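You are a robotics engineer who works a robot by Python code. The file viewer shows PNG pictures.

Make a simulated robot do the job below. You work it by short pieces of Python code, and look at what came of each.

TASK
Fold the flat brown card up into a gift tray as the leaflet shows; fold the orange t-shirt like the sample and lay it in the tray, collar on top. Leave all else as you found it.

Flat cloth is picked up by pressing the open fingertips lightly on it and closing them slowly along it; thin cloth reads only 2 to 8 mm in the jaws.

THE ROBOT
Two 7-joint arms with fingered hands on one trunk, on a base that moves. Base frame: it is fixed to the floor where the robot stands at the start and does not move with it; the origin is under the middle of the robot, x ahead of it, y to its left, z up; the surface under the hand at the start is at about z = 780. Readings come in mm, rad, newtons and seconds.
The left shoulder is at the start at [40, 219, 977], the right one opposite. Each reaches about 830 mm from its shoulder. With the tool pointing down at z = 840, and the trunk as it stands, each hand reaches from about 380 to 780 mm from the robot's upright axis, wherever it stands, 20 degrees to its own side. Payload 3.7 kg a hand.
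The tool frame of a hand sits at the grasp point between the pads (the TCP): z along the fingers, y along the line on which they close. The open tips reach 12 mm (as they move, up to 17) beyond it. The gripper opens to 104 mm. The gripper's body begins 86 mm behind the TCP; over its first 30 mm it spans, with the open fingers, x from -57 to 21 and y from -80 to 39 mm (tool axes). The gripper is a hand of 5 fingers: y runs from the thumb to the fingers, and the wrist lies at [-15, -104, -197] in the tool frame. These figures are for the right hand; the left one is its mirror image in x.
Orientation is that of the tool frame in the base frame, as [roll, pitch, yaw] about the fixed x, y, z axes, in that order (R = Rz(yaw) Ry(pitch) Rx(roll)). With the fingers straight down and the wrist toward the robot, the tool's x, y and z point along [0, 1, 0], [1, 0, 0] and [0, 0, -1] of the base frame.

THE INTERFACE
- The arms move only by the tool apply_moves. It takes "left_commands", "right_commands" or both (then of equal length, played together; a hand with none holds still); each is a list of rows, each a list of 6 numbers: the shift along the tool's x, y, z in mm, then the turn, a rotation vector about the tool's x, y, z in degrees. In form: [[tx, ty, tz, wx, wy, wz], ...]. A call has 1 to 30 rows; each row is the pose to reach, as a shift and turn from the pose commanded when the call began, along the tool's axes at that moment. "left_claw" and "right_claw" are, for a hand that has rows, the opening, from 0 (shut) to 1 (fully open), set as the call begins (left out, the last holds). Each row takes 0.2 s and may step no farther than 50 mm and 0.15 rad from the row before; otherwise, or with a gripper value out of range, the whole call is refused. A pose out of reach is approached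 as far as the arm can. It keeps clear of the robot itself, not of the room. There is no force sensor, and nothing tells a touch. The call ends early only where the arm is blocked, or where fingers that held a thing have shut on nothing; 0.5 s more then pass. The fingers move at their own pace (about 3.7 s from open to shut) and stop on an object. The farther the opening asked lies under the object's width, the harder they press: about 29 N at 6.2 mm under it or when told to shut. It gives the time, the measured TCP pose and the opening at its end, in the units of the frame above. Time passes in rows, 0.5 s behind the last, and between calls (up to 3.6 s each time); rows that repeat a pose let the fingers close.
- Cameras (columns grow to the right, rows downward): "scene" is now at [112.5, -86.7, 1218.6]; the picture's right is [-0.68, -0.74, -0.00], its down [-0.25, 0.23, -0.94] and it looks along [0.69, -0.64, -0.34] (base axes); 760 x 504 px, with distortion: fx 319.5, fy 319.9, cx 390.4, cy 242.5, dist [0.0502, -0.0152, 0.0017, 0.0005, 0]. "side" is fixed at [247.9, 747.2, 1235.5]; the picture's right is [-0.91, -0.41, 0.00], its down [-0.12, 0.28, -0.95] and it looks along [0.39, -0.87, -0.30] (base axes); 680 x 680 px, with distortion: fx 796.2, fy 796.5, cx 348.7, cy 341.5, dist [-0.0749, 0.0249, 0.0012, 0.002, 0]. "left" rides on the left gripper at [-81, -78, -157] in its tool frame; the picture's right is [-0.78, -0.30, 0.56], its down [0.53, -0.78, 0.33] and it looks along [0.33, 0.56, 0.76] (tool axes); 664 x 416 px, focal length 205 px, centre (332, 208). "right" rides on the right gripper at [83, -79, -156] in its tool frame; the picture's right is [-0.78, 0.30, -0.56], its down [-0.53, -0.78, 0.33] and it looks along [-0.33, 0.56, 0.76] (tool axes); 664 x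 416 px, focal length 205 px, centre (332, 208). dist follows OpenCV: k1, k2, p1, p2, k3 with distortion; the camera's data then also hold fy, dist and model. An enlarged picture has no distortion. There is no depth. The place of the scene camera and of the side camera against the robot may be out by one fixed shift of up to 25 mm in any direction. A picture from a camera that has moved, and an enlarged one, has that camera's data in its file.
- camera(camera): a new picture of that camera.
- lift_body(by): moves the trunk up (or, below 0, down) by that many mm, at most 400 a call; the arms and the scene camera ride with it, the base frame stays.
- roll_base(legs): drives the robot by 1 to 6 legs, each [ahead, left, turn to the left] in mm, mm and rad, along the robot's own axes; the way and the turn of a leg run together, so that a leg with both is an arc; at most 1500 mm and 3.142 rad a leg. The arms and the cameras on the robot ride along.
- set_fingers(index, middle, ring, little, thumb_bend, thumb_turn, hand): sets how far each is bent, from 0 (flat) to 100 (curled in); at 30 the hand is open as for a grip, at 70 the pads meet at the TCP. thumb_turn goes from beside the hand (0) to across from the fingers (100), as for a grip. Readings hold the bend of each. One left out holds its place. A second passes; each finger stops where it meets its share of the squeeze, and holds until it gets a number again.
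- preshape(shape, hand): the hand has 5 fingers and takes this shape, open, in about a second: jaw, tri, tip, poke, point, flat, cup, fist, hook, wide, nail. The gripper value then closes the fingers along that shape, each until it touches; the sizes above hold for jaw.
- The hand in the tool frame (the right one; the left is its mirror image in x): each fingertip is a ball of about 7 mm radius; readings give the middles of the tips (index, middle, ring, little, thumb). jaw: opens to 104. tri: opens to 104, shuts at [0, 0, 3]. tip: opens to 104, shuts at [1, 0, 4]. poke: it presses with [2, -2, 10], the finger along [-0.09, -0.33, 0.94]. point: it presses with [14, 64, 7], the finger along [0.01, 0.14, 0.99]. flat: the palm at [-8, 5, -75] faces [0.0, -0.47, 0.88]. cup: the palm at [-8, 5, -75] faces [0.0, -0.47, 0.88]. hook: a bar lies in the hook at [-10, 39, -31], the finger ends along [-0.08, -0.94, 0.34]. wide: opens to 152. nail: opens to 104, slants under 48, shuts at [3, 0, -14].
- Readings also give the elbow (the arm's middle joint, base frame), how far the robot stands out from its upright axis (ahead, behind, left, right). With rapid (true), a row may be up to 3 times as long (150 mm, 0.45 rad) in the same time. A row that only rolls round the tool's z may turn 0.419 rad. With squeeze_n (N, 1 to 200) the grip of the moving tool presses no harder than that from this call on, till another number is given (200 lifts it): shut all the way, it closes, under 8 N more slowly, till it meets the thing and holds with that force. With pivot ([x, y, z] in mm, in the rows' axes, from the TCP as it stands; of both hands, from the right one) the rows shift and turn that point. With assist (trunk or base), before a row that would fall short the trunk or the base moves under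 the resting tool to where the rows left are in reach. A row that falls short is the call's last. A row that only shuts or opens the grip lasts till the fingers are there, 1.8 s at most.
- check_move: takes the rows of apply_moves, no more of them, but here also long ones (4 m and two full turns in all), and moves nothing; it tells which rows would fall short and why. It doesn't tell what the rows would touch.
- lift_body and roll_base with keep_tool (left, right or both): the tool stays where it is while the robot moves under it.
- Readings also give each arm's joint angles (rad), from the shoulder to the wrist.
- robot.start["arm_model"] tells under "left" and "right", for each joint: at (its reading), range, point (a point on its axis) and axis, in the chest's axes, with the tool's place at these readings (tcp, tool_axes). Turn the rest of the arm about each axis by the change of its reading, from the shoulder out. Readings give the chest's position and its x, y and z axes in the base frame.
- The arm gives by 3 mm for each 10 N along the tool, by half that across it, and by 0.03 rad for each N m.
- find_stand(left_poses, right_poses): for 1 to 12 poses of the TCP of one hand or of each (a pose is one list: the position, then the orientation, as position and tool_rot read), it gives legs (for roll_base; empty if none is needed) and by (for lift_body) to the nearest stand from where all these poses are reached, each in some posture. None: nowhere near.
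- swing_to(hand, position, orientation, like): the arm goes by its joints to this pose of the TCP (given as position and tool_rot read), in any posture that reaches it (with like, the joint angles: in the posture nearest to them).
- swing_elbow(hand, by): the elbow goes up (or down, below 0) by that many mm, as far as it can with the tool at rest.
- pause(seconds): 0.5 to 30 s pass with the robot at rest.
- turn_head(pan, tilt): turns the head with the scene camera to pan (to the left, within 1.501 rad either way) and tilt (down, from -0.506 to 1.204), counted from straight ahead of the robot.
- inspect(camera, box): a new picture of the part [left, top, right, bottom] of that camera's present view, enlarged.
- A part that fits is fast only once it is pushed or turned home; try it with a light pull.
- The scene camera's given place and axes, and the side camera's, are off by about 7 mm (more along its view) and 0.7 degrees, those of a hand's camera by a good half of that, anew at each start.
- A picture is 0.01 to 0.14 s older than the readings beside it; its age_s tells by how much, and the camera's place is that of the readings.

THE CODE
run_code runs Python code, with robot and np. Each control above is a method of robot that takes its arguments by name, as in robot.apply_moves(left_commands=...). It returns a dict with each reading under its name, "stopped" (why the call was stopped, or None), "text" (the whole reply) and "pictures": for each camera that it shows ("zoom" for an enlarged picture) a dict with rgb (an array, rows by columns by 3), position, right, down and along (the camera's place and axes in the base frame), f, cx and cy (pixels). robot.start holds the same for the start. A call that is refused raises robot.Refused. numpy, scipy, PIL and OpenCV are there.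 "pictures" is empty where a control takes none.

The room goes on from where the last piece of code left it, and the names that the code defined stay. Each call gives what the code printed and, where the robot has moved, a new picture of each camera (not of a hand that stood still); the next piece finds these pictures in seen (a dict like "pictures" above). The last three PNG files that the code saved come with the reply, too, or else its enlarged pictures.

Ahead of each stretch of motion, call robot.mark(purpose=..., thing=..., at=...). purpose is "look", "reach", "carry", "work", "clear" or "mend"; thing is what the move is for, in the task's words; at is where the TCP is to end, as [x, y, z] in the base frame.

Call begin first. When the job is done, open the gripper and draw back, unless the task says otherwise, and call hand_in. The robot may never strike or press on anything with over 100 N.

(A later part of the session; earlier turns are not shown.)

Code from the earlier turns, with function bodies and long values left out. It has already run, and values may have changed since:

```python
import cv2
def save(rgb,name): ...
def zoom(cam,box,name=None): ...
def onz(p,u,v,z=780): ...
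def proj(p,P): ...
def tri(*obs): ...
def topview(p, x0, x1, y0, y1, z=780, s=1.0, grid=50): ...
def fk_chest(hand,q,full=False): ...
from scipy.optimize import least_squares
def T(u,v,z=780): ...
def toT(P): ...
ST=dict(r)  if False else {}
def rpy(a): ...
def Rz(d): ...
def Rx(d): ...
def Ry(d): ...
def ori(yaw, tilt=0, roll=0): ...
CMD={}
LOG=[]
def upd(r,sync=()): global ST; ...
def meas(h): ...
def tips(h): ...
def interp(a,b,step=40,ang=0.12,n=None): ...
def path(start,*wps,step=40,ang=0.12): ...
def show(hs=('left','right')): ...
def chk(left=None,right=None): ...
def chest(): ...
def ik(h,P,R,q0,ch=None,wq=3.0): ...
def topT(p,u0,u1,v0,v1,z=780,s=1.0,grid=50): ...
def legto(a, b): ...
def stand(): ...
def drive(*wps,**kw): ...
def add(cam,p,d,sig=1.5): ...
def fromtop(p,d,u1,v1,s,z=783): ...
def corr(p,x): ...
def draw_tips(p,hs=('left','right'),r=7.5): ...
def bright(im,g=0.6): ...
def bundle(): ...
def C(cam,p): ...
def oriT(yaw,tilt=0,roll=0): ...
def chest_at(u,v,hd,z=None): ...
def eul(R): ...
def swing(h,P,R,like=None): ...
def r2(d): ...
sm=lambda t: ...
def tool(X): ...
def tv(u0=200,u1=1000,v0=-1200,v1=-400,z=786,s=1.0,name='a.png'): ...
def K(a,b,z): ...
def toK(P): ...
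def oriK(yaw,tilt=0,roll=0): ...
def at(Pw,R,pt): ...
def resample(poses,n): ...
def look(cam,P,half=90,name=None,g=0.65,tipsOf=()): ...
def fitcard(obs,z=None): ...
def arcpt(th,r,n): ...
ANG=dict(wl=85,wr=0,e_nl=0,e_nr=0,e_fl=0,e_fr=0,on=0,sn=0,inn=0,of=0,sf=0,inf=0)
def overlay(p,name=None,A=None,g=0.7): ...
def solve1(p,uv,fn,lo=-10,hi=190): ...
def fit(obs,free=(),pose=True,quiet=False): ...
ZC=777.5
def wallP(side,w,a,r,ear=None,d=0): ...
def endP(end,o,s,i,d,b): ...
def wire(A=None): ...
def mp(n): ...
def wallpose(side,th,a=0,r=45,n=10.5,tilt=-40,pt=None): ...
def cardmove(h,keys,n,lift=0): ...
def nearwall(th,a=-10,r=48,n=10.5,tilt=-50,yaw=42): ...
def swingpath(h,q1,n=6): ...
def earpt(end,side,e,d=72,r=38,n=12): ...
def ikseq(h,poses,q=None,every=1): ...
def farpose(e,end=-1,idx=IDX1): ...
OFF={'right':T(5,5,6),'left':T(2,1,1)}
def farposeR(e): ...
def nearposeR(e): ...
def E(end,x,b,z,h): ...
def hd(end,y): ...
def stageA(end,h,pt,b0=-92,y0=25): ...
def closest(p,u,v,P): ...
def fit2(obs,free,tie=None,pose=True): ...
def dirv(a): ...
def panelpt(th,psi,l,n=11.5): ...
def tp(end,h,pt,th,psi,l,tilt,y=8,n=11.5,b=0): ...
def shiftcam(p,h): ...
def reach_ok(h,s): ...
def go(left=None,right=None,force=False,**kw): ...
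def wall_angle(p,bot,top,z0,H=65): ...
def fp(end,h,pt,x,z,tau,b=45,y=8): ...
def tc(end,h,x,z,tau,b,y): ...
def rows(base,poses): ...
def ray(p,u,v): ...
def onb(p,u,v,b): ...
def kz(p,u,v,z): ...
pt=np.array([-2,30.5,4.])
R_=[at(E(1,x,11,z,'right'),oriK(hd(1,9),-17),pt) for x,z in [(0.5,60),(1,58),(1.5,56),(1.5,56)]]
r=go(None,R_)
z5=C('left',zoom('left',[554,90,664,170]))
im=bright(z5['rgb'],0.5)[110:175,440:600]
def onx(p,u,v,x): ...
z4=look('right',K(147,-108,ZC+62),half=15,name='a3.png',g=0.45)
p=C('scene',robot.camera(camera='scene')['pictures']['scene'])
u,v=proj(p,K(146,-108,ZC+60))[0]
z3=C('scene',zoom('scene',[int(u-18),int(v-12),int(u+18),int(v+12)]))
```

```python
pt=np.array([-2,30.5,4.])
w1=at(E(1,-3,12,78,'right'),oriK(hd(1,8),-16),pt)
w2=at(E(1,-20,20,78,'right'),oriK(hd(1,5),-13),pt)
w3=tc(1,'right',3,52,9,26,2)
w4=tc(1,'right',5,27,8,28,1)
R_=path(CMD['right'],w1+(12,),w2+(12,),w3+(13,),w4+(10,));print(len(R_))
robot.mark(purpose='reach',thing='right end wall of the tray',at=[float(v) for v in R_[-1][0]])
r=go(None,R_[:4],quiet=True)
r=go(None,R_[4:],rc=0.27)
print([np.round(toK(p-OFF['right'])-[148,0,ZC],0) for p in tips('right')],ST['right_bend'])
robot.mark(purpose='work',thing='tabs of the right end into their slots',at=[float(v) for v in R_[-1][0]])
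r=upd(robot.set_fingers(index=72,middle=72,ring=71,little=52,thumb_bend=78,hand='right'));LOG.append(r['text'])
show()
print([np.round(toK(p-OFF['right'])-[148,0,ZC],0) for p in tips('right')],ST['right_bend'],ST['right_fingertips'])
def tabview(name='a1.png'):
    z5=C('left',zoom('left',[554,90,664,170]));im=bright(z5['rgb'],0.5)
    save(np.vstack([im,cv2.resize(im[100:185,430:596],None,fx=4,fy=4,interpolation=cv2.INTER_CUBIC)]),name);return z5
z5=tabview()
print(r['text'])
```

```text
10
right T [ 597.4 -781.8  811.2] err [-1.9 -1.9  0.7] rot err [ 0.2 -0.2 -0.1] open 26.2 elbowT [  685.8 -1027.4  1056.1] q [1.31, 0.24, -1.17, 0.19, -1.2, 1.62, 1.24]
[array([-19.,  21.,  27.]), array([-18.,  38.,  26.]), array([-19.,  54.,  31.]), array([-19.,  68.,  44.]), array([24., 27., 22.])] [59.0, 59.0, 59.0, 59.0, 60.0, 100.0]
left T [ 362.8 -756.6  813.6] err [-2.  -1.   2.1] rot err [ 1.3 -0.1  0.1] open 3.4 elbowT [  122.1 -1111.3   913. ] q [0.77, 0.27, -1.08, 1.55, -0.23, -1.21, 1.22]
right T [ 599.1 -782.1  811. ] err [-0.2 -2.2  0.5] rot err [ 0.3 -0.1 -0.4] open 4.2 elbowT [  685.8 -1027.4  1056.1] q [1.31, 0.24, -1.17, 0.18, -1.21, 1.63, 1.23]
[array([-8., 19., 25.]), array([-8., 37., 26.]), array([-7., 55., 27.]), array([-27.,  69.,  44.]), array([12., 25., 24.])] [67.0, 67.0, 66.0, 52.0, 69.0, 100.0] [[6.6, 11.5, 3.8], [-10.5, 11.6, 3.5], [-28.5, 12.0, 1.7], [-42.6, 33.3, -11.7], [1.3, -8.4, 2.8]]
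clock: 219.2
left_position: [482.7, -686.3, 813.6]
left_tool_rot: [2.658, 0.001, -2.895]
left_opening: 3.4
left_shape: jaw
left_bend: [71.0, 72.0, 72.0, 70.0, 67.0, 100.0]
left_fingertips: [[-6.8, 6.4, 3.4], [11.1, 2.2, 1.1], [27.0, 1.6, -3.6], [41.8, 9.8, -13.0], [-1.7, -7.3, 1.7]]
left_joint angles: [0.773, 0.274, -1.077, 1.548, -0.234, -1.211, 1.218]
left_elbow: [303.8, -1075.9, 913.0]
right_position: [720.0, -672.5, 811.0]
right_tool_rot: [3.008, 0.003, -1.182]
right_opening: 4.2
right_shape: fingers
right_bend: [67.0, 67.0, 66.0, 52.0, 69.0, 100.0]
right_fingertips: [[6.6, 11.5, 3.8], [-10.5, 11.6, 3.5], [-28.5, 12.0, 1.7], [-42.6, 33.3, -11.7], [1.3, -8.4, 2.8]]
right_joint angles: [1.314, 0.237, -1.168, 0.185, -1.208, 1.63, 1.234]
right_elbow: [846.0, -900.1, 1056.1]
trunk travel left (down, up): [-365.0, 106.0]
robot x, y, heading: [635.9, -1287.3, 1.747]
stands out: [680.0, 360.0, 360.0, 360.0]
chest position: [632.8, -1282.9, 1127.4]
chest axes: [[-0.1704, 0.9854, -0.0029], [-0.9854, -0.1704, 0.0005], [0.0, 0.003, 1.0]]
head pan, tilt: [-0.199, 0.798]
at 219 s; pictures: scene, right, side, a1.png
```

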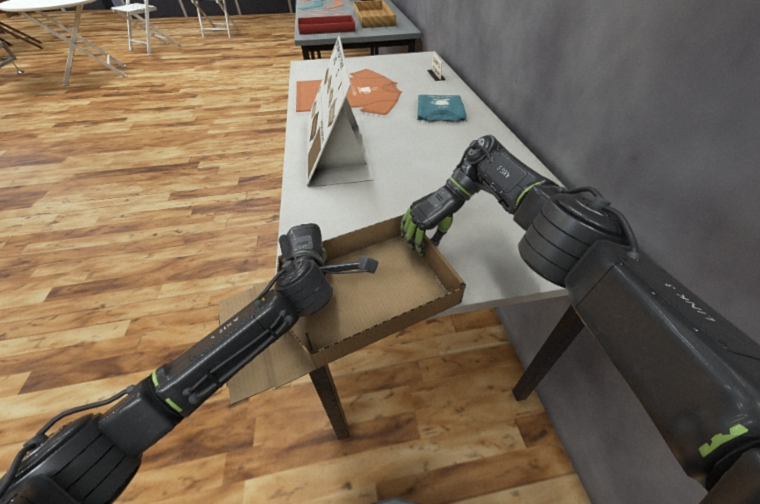

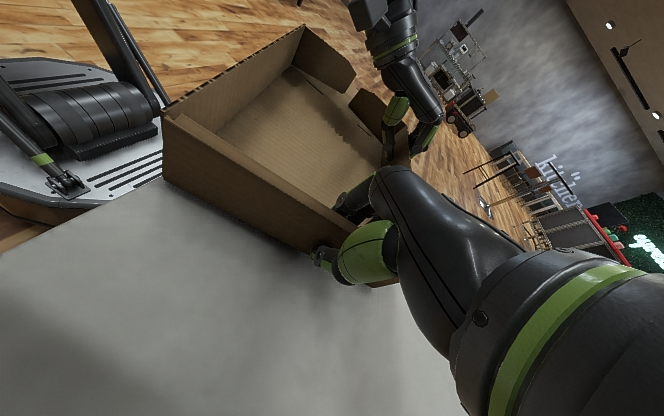

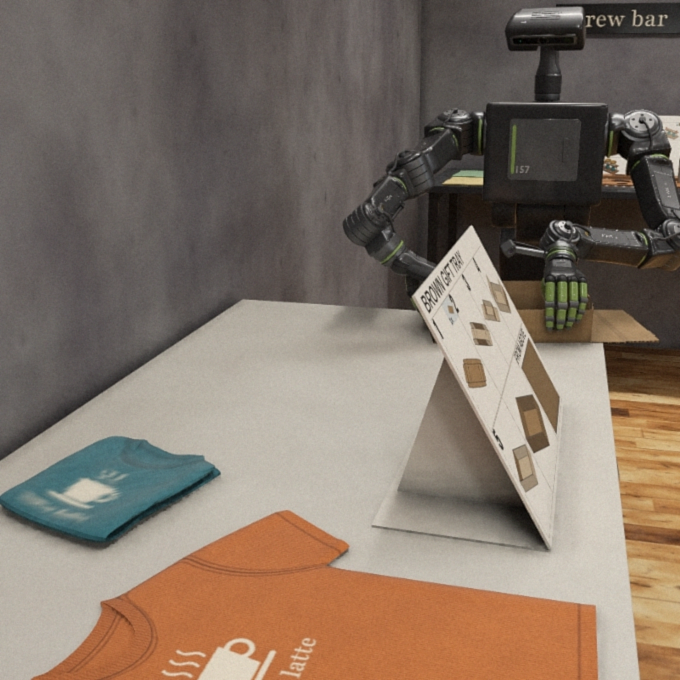

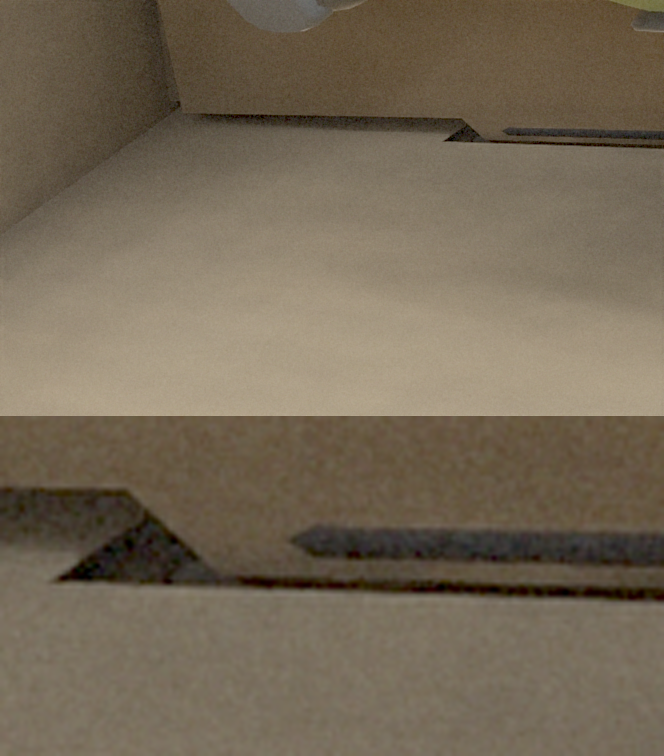

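```python
P0,R0_=CMD['right']
pt=np.array([0,-8,3.]);Pw=P0+R0_@pt
R_=[at(Pw+[0,0,dz],R0_@Rx(t),pt) for dz,t in [(-1.5,4),(-3.5,8),(-6,11),(-8.5,14),(-10.5,16),(-12,18),(-12,18)]]
r=go(None,R_)
print([np.round(toK(p-OFF['right'])-[148,0,ZC],0) for p in tips('right')],ST['right_bend'],ST['right_fingertips'])
print([l for l in r['text'].split('\n') if not l.startswith(('left_','right_'))])
z5=tabview()
p=C('scene',robot.camera(camera='scene')['pictures']['scene']);u,v=proj(p,K(143,-75,ZC+30))[0]
z3=C('scene',zoom('scene',[int(u-42),int(v-28),int(u+42),int(v+28)]));save(bright(z3['rgb'],0.5),'a2.png')
```

```text
right T [ 595.4 -780.7  808.9] err [-3.  -0.6 12.9] rot err [-0.3 -0.8 -0.7] open 4.2 elbowT [  725.7 -1038.   1054.1] q [1.31, 0.37, -1.3, 0.67, -1.38, 1.45, 1.58]
[array([-7., 22., 20.]), array([-7., 39., 21.]), array([-8., 56., 24.]), array([-34.,  71.,  32.]), array([12., 25., 25.])] [69.0, 69.0, 69.0, 52.0, 68.0, 100.0] [[6.7, 9.0, 3.7], [-11.1, 8.9, 2.8], [-28.3, 9.2, 0.0], [-42.6, 33.3, -11.7], [3.4, -10.3, 2.5]]
['clock: 220.7', "right joints allow a turn about the tool's z of: [0.873, -0.175]", 'trunk travel left (down, up): [-365.0, 106.0]', 'robot x, y, heading: [635.9, -1287.3, 1.747]', 'stands out: [660.0, 370.0, 360.0, 380.0]', 'chest position: [632.7, -1285.9, 1127.7]', 'chest axes: [[-0.1703, 0.9854, -0.0002], [-0.9854, -0.1703, -0.0002], [-0.0002, 0.0002, 1.0]]', 'head pan, tilt: [-0.199, 0.798]']
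at 221 s; pictures: scene, right, side, a1.png, a2.png
```

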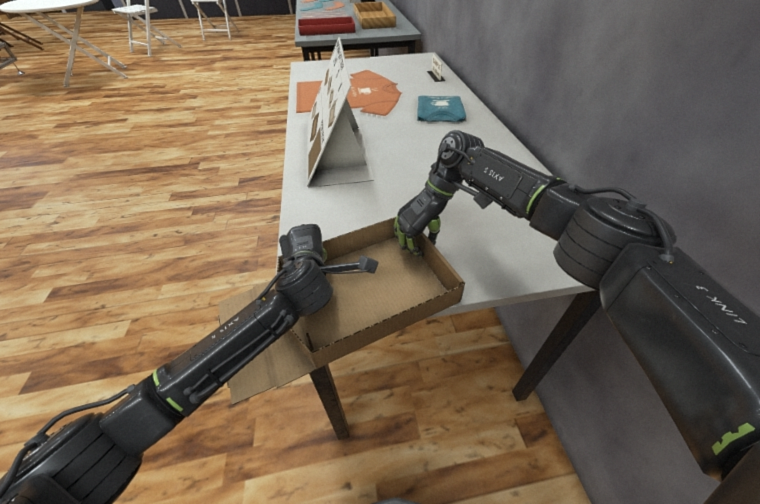

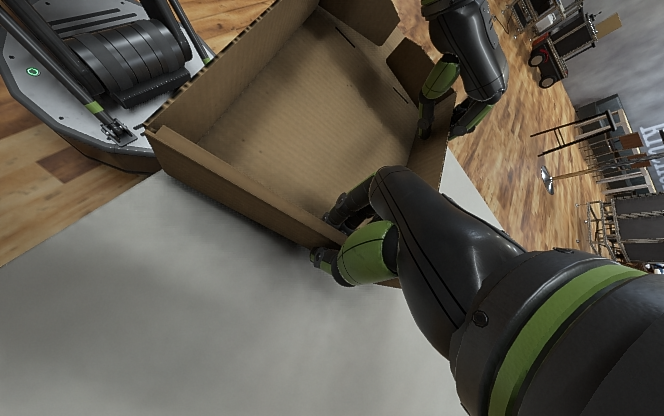

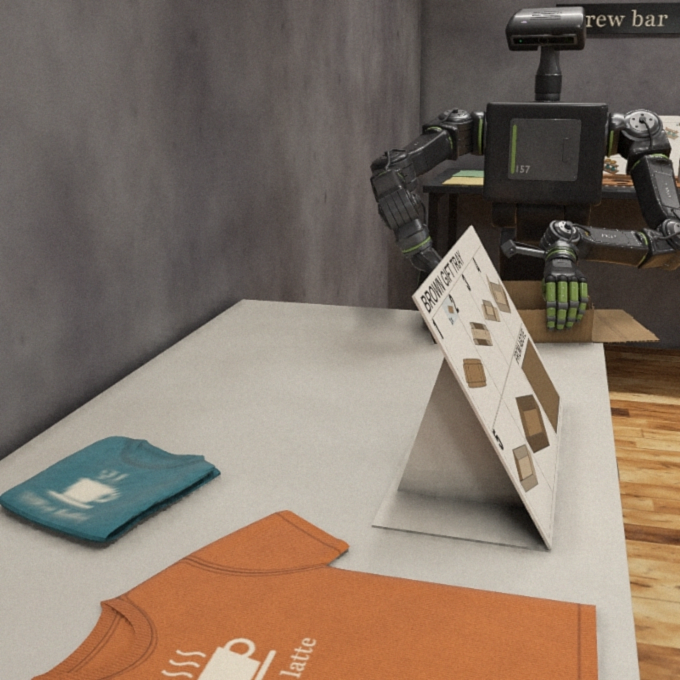

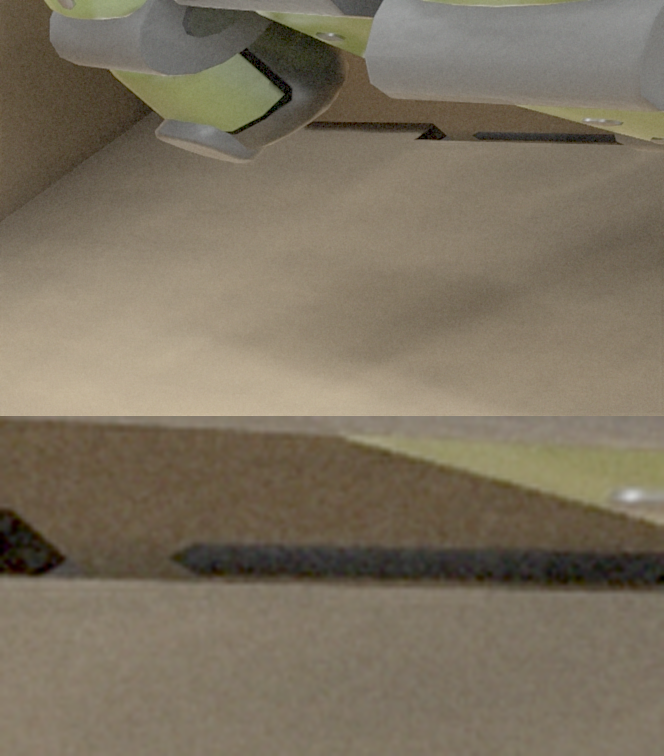

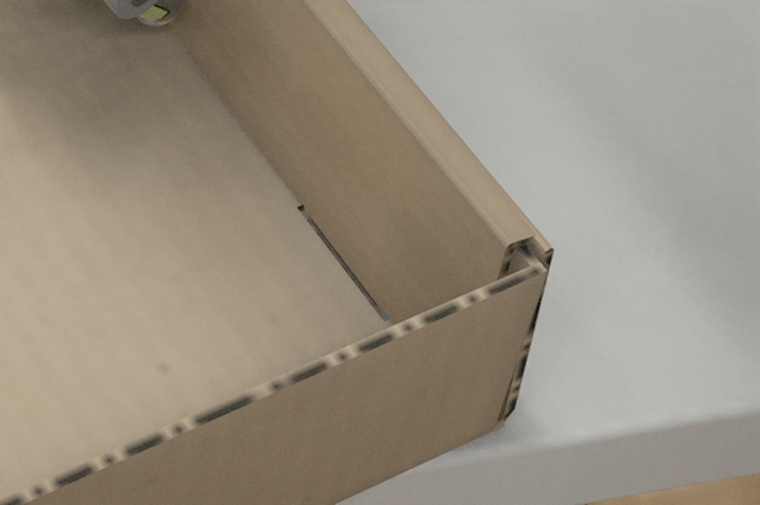

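```python
Pm,Rm=meas('right')
w1=(Pm+[0,0,1],Rm)
w2=tc(1,'right',2,60,-6,26,8)
w3=tc(1,'right',-4,100,-2,30,18)
R_=path(CMD['right'],w1+(7,),(Pm+[0,0,3],Rm,1.1),w2+(18,),w3+(25,));print(len(R_))
robot.mark(purpose='clear',thing='right end wall of the tray',at=[float(v) for v in R_[-1][0]])
r=go(None,R_,rc=0.42)
z5=tabview()
p=C('scene',robot.camera(camera='scene')['pictures']['scene']);u,v=proj(p,K(143,-75,ZC+30))[0]
z3=C('scene',zoom('scene',[int(u-42),int(v-28),int(u+42),int(v+28)]));save(bright(z3['rgb'],0.5),'a2.png')
zf=look('scene',K(-40,-20,ZC+40),half=205,name='a3.png')
```

```text
9
right T [ 589.1 -781.7  884.5] err [-1.  -1.7  1. ] rot err [-0.1 -0.2 -0.2] open 44.7 elbowT [  778.6 -1056.   1070.9] q [1.34, 0.55, -1.22, 0.97, -1.31, 1.37, 1.99]
at 223 s; pictures: scene, right, side, a1.png, a2.png, a3.png
```

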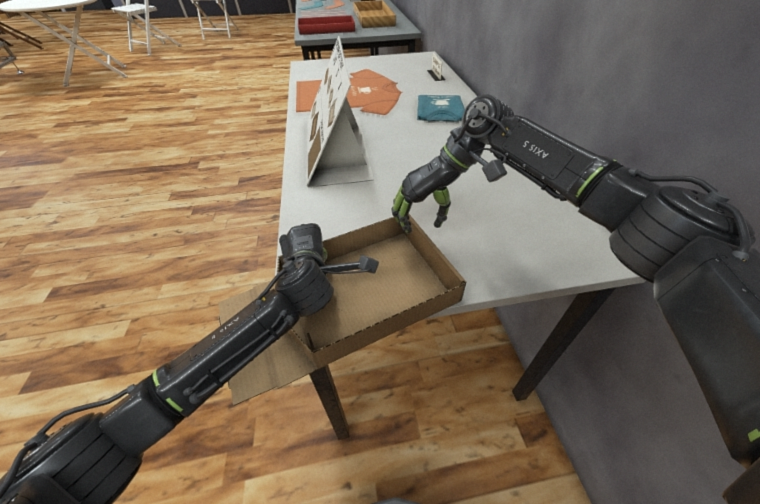

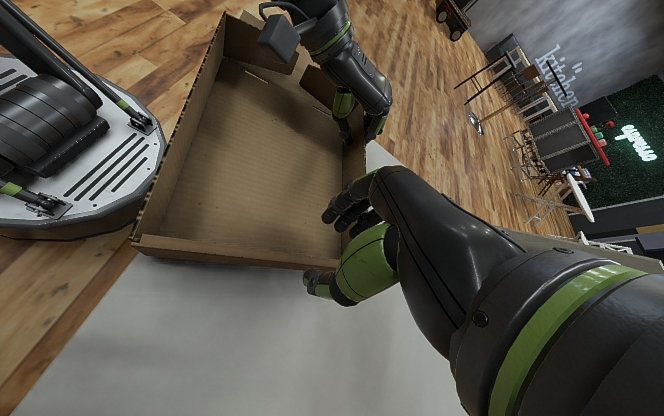

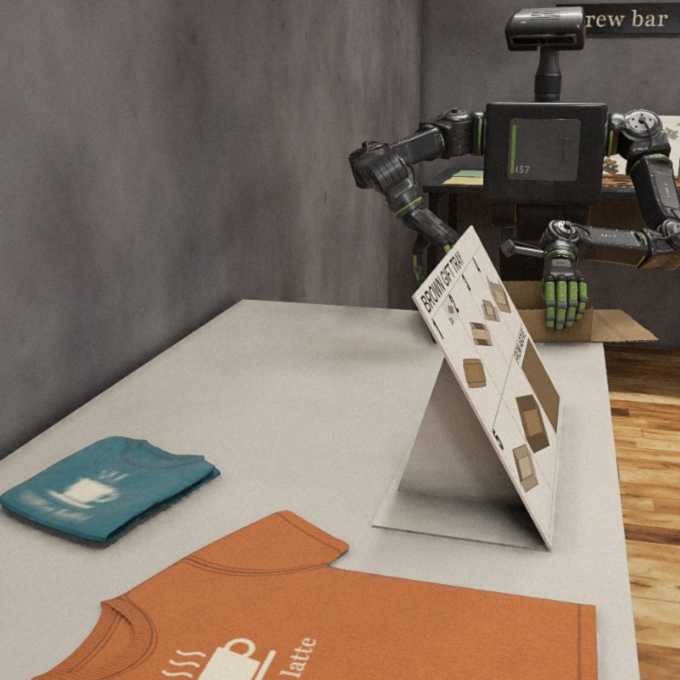

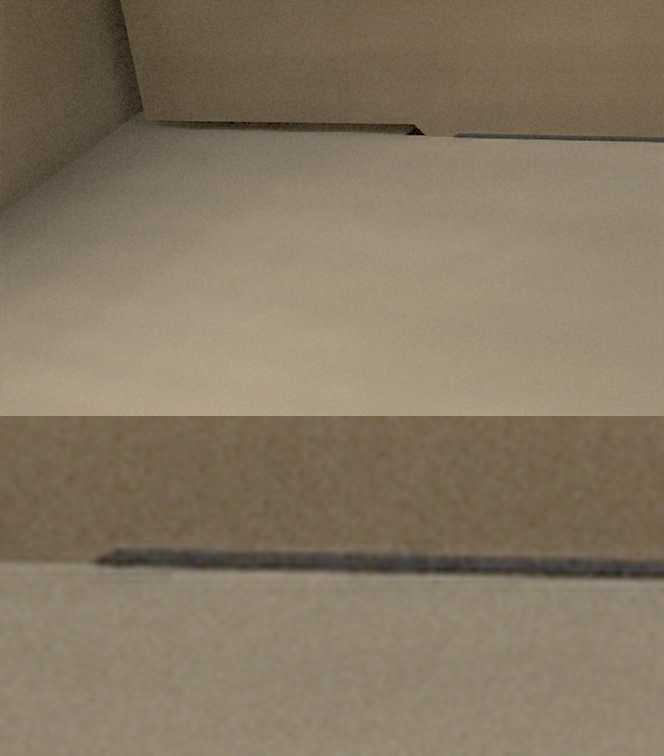

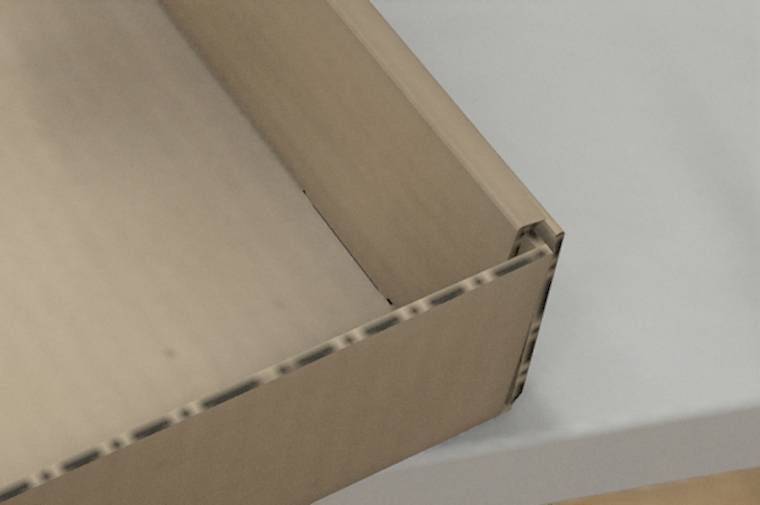

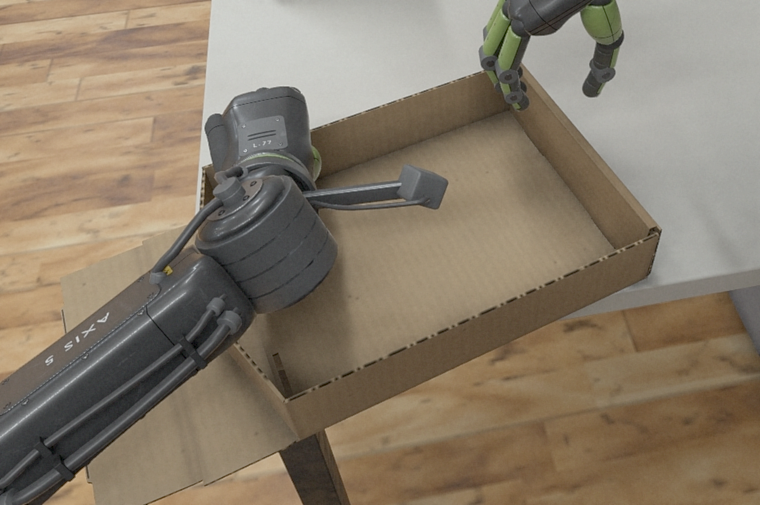

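```python
obs=[(zf,'WC_nr',286,401),(zf,'BC_nr',299,442),(zf,'WC_fr',657,233),(zf,'BC_fr',646,277),(zf,'WC_nl',203,168),(zf,'S_nr',282,374),(zf,'IC_nr',98,507),(zf,'OC_nr',206,486),(zf,'IC_nl',61,278)]
ANG.update(of=90,sf=90,inf=90,e_fl=90,e_fr=90)
fit2(obs[:6],['wl','wr'])
overlay(zf,'a1.png')
```

```text
card [ 457.2 -845.9] 15.8 {'wl': 92.2, 'wr': 86.8} res [1.  1.3 1.  2.  1.1 1.4]
at 223 s; pictures: a1.png
```

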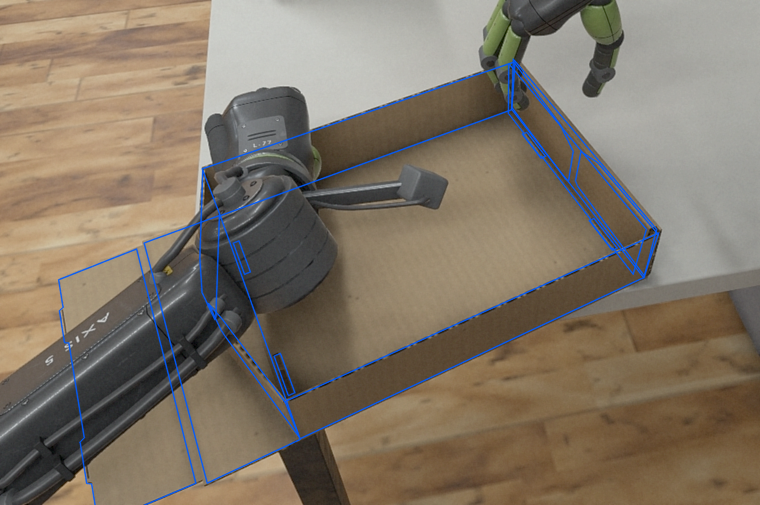

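```python
ID6L=np.array([2,38,4.3])
def LK(x,b,z,y,tau): return (E(-1,x,b,z,'left'),oriK(y,-tau))
def RK(x,b,z,hdg,tau): return (E(-1,x,b,z,'right'),oriK(hdg,-tau))
PL,RL=CMD['left']
print(toK(PL-OFF['left'])-[0,0,ZC])
Lw=[(PL+[0,0,2],RL,1.1),(PL+[0,0,45],RL,22),LK(-62,108,105,84,33)+(30,),LK(20,85,112,62,44)+(45,),LK(110,40,92,40,56)+(45,),LK(165,5,40,27,66)+(35,),LK(168,-5,0,22,70)+(22,)]
L1=path(CMD['left'],*Lw,ang=0.14);print(len(L1))
sweep=[]
for ang,tau,y in [(-13,65,22),(0,63,20),(15,60,18),(30,56,15),(45,52,12),(60,50,10),(75,50,9),(88,50,8),(96,50,8)]:
    sweep.append(fp(-1,'left',ID6L,124*np.cos(np.radians(ang)),124*np.sin(np.radians(ang)),tau,5,y))
for psi,tau in[(45,48),(60,44),(79,35),(103,24),(128,15)]:
    x,z=panelpt(90,psi,48);sweep.append(fp(-1,'left',ID6L,x,z,tau,5,6))
sweep+=[LK(0,3,20,2,-5),LK(0,3,20,2,15)]
chk(left=L1[::2]+[LK(122,-5,0,22,70)]+sweep)
q=ikseq('left',L1,every=4);q=ikseq('left',sweep,q,every=2)
Rw=[RK(-200,10,105,166,0),RK(-35,-18,88,175,0),RK(-35,-18,20,177,0),RK(-135,-18,0,177,0),RK(-185,-18,0,177,0)]
chk(right=Rw)
q=ikseq('right',path(CMD['right'],*Rw),every=3)
```

```text
[-66.6 111.6  30. ]
19
left every row is in reach
left fingertips at the last pose, as now bent (base frame): [[463.0, -821.0, 804.0], [453.0, -808.0, 804.0], [444.0, -794.0, 808.0], [442.0, -779.0, 820.0], [449.0, -823.0, 803.0]]
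   [0.77, 0.26, -1.09, 1.53, -0.27, -1.2, 1.24] 0.0 [  125.3 -1109.8   910.2]
   [0.82, 0.28, -1.05, 1.66, -0.24, -1.35, 1.18] 0.0 [  119.9 -1099.    923.5]
   [0.7, 0.67, -1.03, 1.98, -0.28, -1.01, 1.24] 0.0 [    6.8 -1159.    935.2]
   [0.1, 0.9, -0.46, 1.98, -0.71, -0.09, 1.55] 0.1 [  -52.2 -1296.5   926.6]
   [-0.15, 0.64, -0.0, 1.54, -0.5, 0.93, 1.17] 0.0 [    2.  -1350.6   873. ]
   [-0.05, 0.58, -0.05, 1.28, -0.48, 1.2, 1.07] 0.0 [   19.5 -1327.5   860.3]
   [0.02, 0.5, -0.13, 1.12, -0.57, 1.2, 0.99] 0.0 [   41.  -1306.8   848.7]
   [-0.02, 0.67, -0.15, 1.41, -0.6, 1.03, 1.21] 0.0 [   -2.2 -1319.5   875.9]
   [0.09, 0.84, -0.27, 1.63, -0.7, 0.87, 1.49] 0.0 [  -41.8 -1295.    914.8]
   [0.27, 0.84, -0.42, 1.72, -0.82, 0.76, 1.69] 0.0 [  -39.8 -1257.8   922.5]
   [0.38, 0.77, -0.53, 1.71, -0.91, 0.7, 1.76] 0.0 [  -22.6 -1231.6   915.2]
   [0.5, 0.76, -0.67, 1.69, -1.04, 0.68, 1.89] 0.0 [  -17.7 -1204.7   924.9]
   [0.77, 0.77, -0.94, 1.72, -1.5, 0.73, 2.44] 0.1 [  -18.9 -1159.1   963.7]
   [1.02, 0.62, -1.16, 1.59, -1.78, 1.13, 2.69] 0.0 [   19.7 -1100.1   994.3]
   [0.8, 0.73, -0.97, 1.62, -1.54, 0.88, 2.38] 0.1 [   -9.5 -1149.    962.8]
right right hand would fall short: row 2, 3, 4 (row 2: the arm would meet the other arm; short by 79.0 mm and 0.07 rad; another posture of the arm reaches the last pose; with assist the robot looks for a place from which the rows are in reach)
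right fingertips at the last pose, as now bent (base frame): [[610.0, -770.0, 780.0], [603.0, -754.0, 780.0], [597.0, -738.0, 784.0], [589.0, -726.0, 796.0], [662.0, -742.0, 782.0]]
   [1.33, 0.53, -1.23, 1.02, -1.31, 1.36, 2.02] 0.0 [  773.2 -1052.5  1067.7]
   [1.31, 0.46, -1.25, 1.2, -1.33, 1.29, 2.15] 0.0 [  753.1 -1045.   1059. ]
   [1.3, 0.32, -1.3, 1.29, -1.39, 1.22, 2.28] 0.0 [  710.3 -1032.2  1050.3]
   [1.19, 0.23, -1.36, 1.2, -1.44, 1.14, 2.16] 0.0 [  681.1 -1036.8  1015.6]
   [1.15, 0.39, -1.31, 1.15, -1.36, 1.21, 1.94] 0.0 [  731.5 -1052.4  1010.5]
   [1.15, 0.45, -1.28, 1.09, -1.32, 1.27, 1.83] 0.0 [  750.2 -1058.5  1014.1]
at 223 s; pictures: scene, side
```

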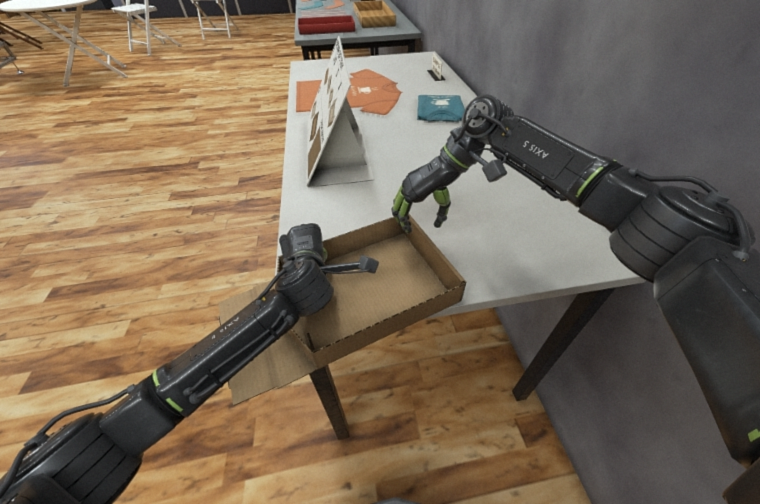

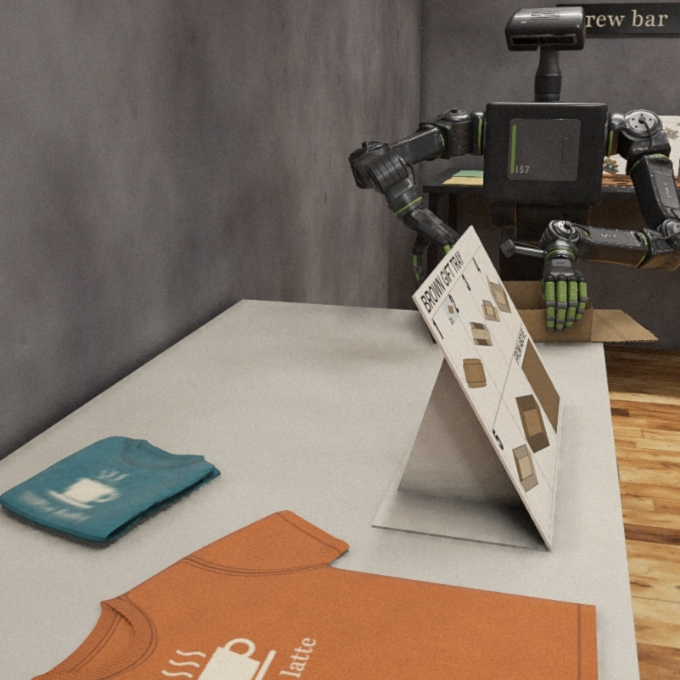

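```python
R1=path(CMD['right'],RK(-200,5,108,166,0)+(30,),RK(-50,-18,92,175,0)+(25,))
R1=[CMD['right']]*(len(L1)-len(R1))+R1;print(len(R1),len(L1))
txt=robot.check_move(left_commands=rows(CMD['left'],L1),right_commands=rows(CMD['right'],R1))['text'];print(txt[:700])
if txt.count('every row is in reach')==2:
    robot.mark(purpose='reach',thing='left end flap of the card',at=[float(v) for v in L1[-1][0]])
    r=go(L1,R1,force=True,lc=0.3,rc=1.0)
    zf=look('scene',K(-90,0,ZC+30),half=190,name='a1.png')
    z5=look('left',K(-280,0,ZC),half=70,name='a2.png',g=0.5)
```

```text
19 19
every row is in reach
left fingertips at the last pose, as now bent (base frame): [[313.0, -897.0, 791.0], [300.0, -888.0, 789.0], [286.0, -880.0, 789.0], [270.0, -875.0, 800.0], [305.0, -899.0, 779.0]]
right fingertips at the last pose, as now bent (base frame): [[487.0, -827.0, 872.0], [481.0, -811.0, 872.0], [475.0, -795.0, 876.0], [467.0, -783.0, 888.0], [540.0, -801.0, 873.0]]
at 223 s; pictures: scene, side
```

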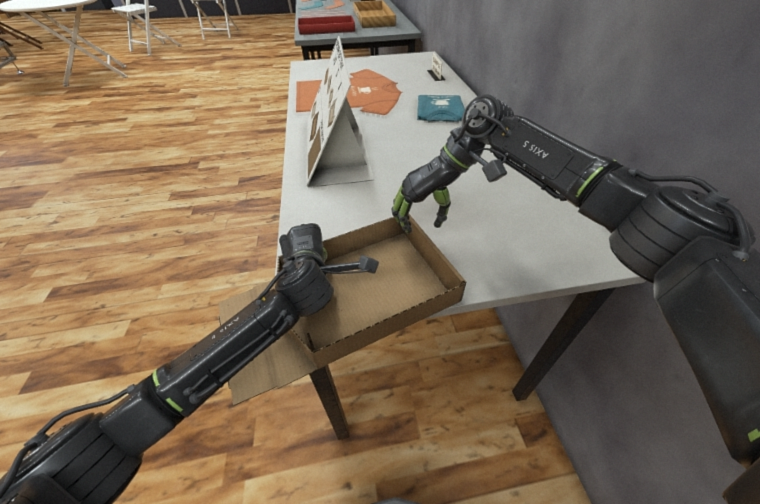

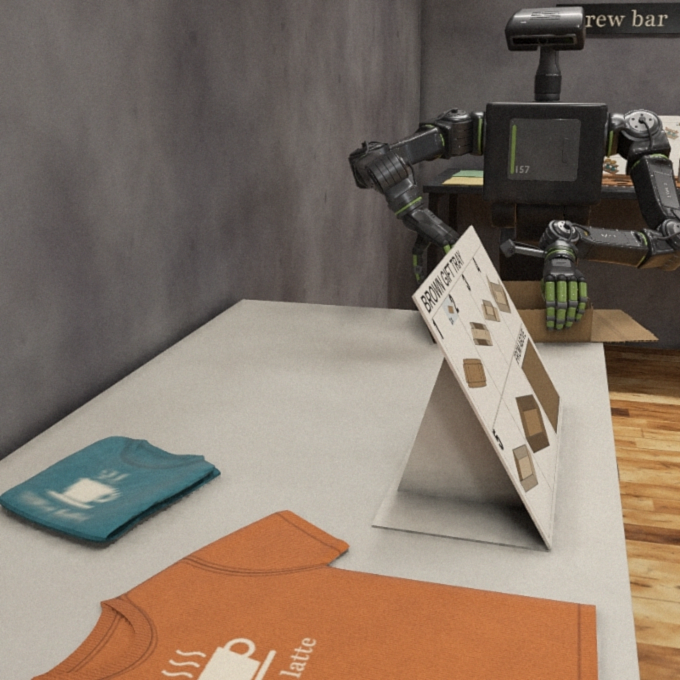

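```python
robot.mark(purpose='reach',thing='left end flap of the card',at=[float(v) for v in L1[-1][0]])
r=go(L1,R1,force=True,lc=0.3,rc=1.0)
zf=look('scene',K(-90,0,ZC+30),half=190,name='a1.png')
z5=look('left',K(-280,0,ZC),half=70,name='a2.png',g=0.5)
```

```text
left T [ 153.8 -935.   786.9] err [-2.7  0.6  5.4] rot err [ 0.7 -0.5 -0.7] open 31.1 elbowT [   32.9 -1330.8   854. ] q [-0.06, 0.52, 0.05, 1.3, -0.6, 1.22, 1.17]
right T [ 370.1 -884.3  876. ] err [-1.7 -1.5  0.5] rot err [0.3 0.1 0.1] open 95.1 elbowT [  701.3 -1031.9  1052. ] q [1.31, 0.29, -1.32, 1.31, -1.4, 1.22, 2.3]
at 228 s; pictures: scene, right, left, side, a1.png, a2.png
```

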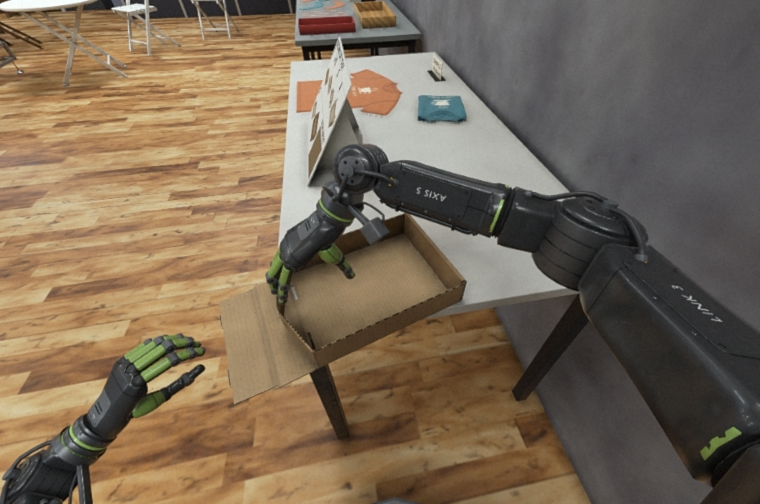

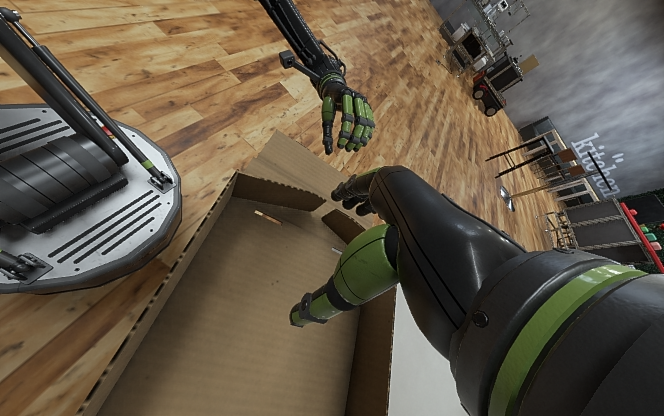

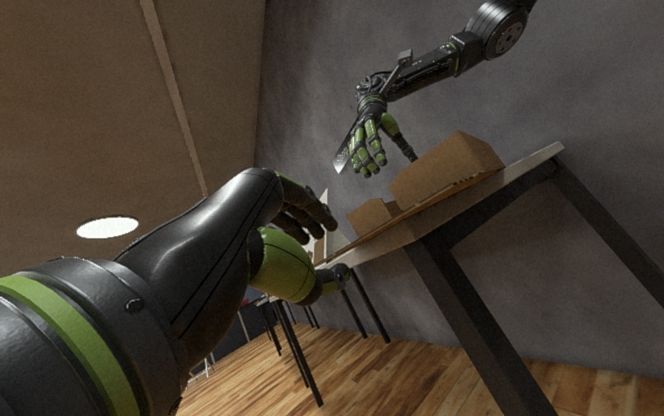

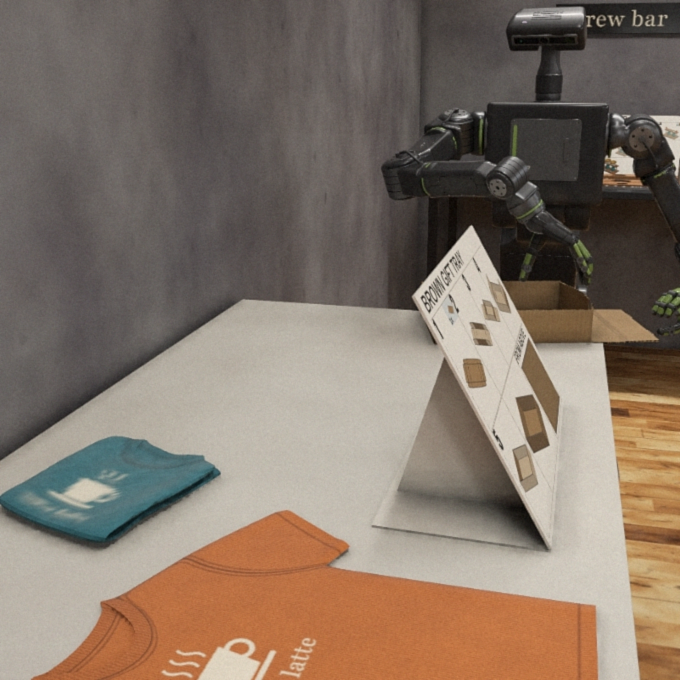

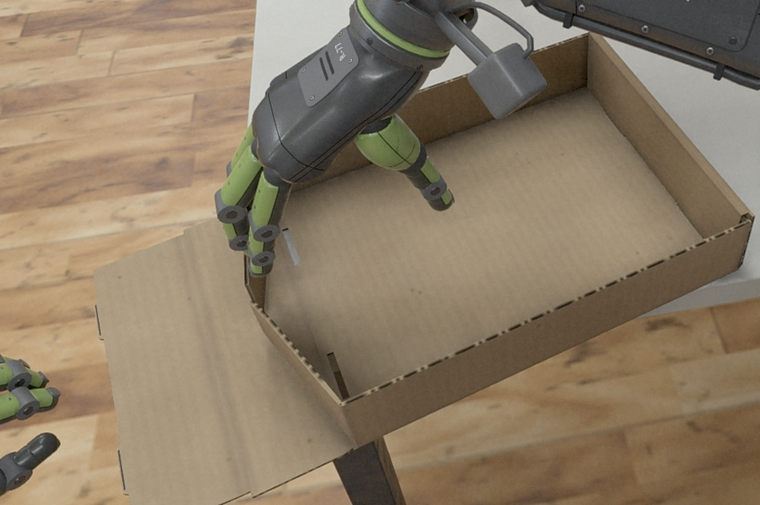

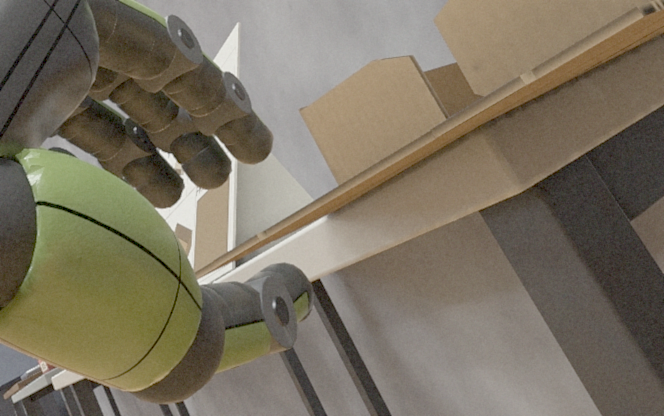

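```python
obs=[(zf,'S_nl',291,247),(zf,'S_nr',339,376),(zf,'WC_nr',342,405),(zf,'BC_nr',356,447),(zf,'IC_nl',95,270),(zf,'TB_nl',97,320),(zf,'TB_nr',121,472),(zf,'OC_nr',252,497),(zf,'WC_fr',750,219),(zf,'BC_fr',741,268),(zf,'WC_fl',590,34)]
pr=C('right',robot.camera(camera='right')['pictures']['right'])
z4=look('right',K(-165,0,ZC+35),half=75,name='a2.png',g=0.5)
fit2(obs,['wl','wr'])
overlay(z4,'a3.png',g=0.5);overlay(z5,'a1.png',g=0.5)
for uv in [(645,10),(255,238),(530,78)]:
    o,d=ray(z5,*uv);k0=toK(o-OFF['left']);k1=toK(o+d-OFF['left']);t=(-285-k0[0])/(k1[0]-k0[0]);print(np.round(k0+t*(k1-k0)-[0,0,ZC],1))
```

```text
card [ 456.7 -845. ] 15.9 {'wl': 92.9, 'wr': 86.8} res [0.9 1.  0.8 1.5 3.5 1.6 0.9 2.6 0.6 4.6 2.7]
[-285.  -110.1   -0. ]
[-285.    36.4    1.2]
[-285.   -80.4    0.1]
at 231 s; pictures: a2.png, a3.png, a1.png
```

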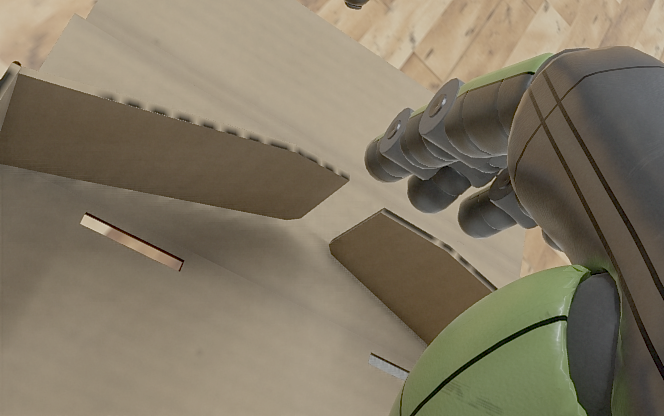

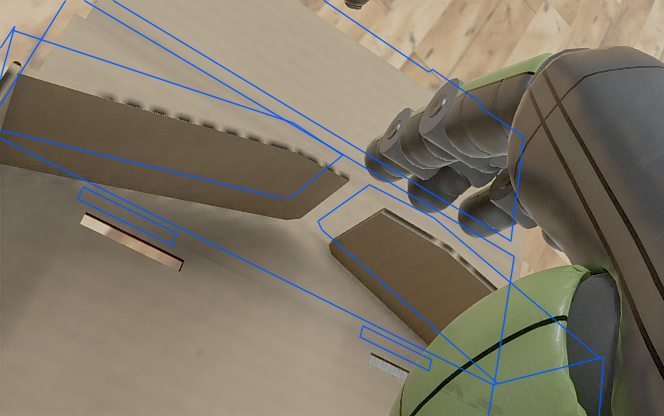

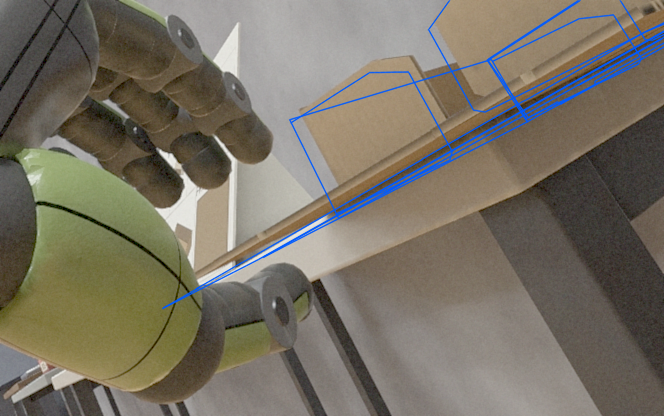

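```python
def fitoff(p,obs,free=(),w=0.05,o0=None):
    o0=np.zeros(3) if o0 is None else o0
    def f(x):
        for k,v in zip(free,x[3:]): ANG[k]=v
        res=[]
        for n,u,v in obs:
            P=mp(n)+x[:3];d=(P-p['position'])@p['along'];res+=list((proj(p,P)[0]-[u,v])*d/p['f'])
        return np.r_[res,w*(x[:3]-o0)]
    s=least_squares(f,np.r_[o0,[ANG[k] for k in free]]);f(s.x)
    print('off T',toT(s.x[:3]),{k:round(float(ANG[k]),1) for k in free},np.round(np.linalg.norm(s.fun[:2*len(obs)].reshape(-1,2),axis=1),1));return s.x[:3]
o=fitoff(z4,[('S_nr',133,242),('ET_nr',348,180),('EC_nr',290,150),('EB_nr',297,219),('ET_nl',384,210),('EB_nl',329,247),('WC_nr',18,63)],['e_nl','e_nr'],o0=OFF['right'])
im=bright(zf['rgb'],0.65).copy()
for h in('left','right'):
  for p in tips(h):
    u,v=proj(zf,p-OFF[h])[0];rr=7*zf['f']/np.linalg.norm(p-zf['position']);cv2.circle(im,(int(u),int(v)),int(rr),(255,0,0),1)
save(im,'a1.png')
print(toT(OFF['right']),toT(OFF['left']))
```

```text
off T [8.1 7.9 1.5] {'e_nl': 72.5, 'e_nr': 74.4} [1.4 0.8 3.4 2.3 1.7 0.3 0.2]
[4. 7. 6.] [2. 1. 4.]
at 231 s; pictures: a1.png
```

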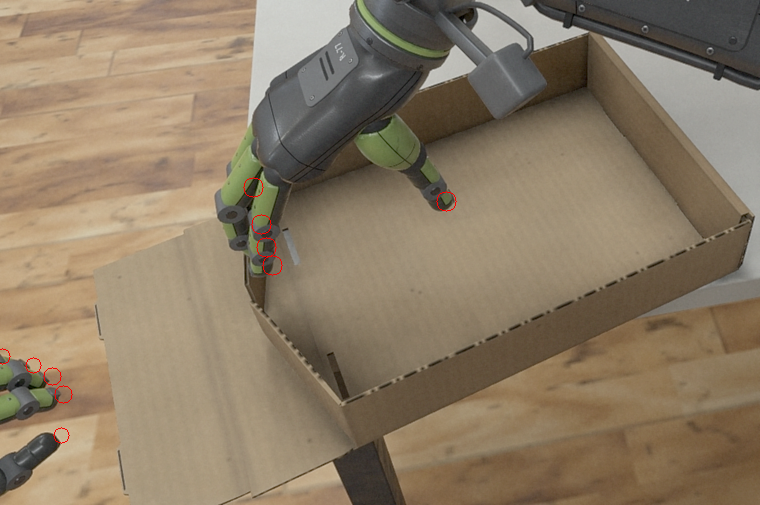

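```python
OFF['left']=T(7,2,4);OFF['right']=T(8,8,4)
robot.mark(purpose='reach',thing='left ears of the card',at=[float(v) for v in E(-1,-30,-18,22,'right')])
r=upd(robot.set_fingers(index=14,middle=14,ring=14,little=14,thumb_bend=16,hand='right'));LOG.append(r['text'])
print(ST['right_bend'],ST['right_fingertips']);show()
print([np.round(toK(p-OFF['right'])-[0,0,ZC],0) for p in tips('right')])
print([np.round(toK(p-OFF['left'])-[0,0,ZC],0) for p in tips('left')])
```

```text
[14.0, 14.0, 14.0, 16.0, 21.0, 98.0] [[9.4, 79.6, -9.9], [-10.6, 86.1, -4.7], [-29.8, 80.6, -9.0], [-47.4, 66.9, -26.6], [-1.2, -70.1, -3.1]]
left T [ 153.6 -935.4  786.5] err [-2.8  0.2  5. ] rot err [ 0.7 -0.5 -0.7] open 31.1 elbowT [   32.7 -1331.6   853.9] q [-0.06, 0.52, 0.05, 1.3, -0.6, 1.22, 1.17]
right T [ 370.1 -884.3  876. ] err [-1.7 -1.5  0.5] rot err [0.4 0.1 0.1] open 136.1 elbowT [  701.3 -1031.9  1052. ] q [1.31, 0.29, -1.32, 1.31, -1.4, 1.22, 2.3]
[array([-184.,  -22.,  104.]), array([-189.,   -1.,   99.]), array([-182.,   17.,  103.]), array([-166.,   34.,  121.]), array([-34., -25.,  98.])]
[array([-311.,   -6.,   24.]), array([-316.,   10.,   25.]), array([-326.,   24.,   26.]), array([-341.,   34.,   33.]), array([-328.,   -7.,  -18.])]
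at 232 s; pictures: scene, right, side
```

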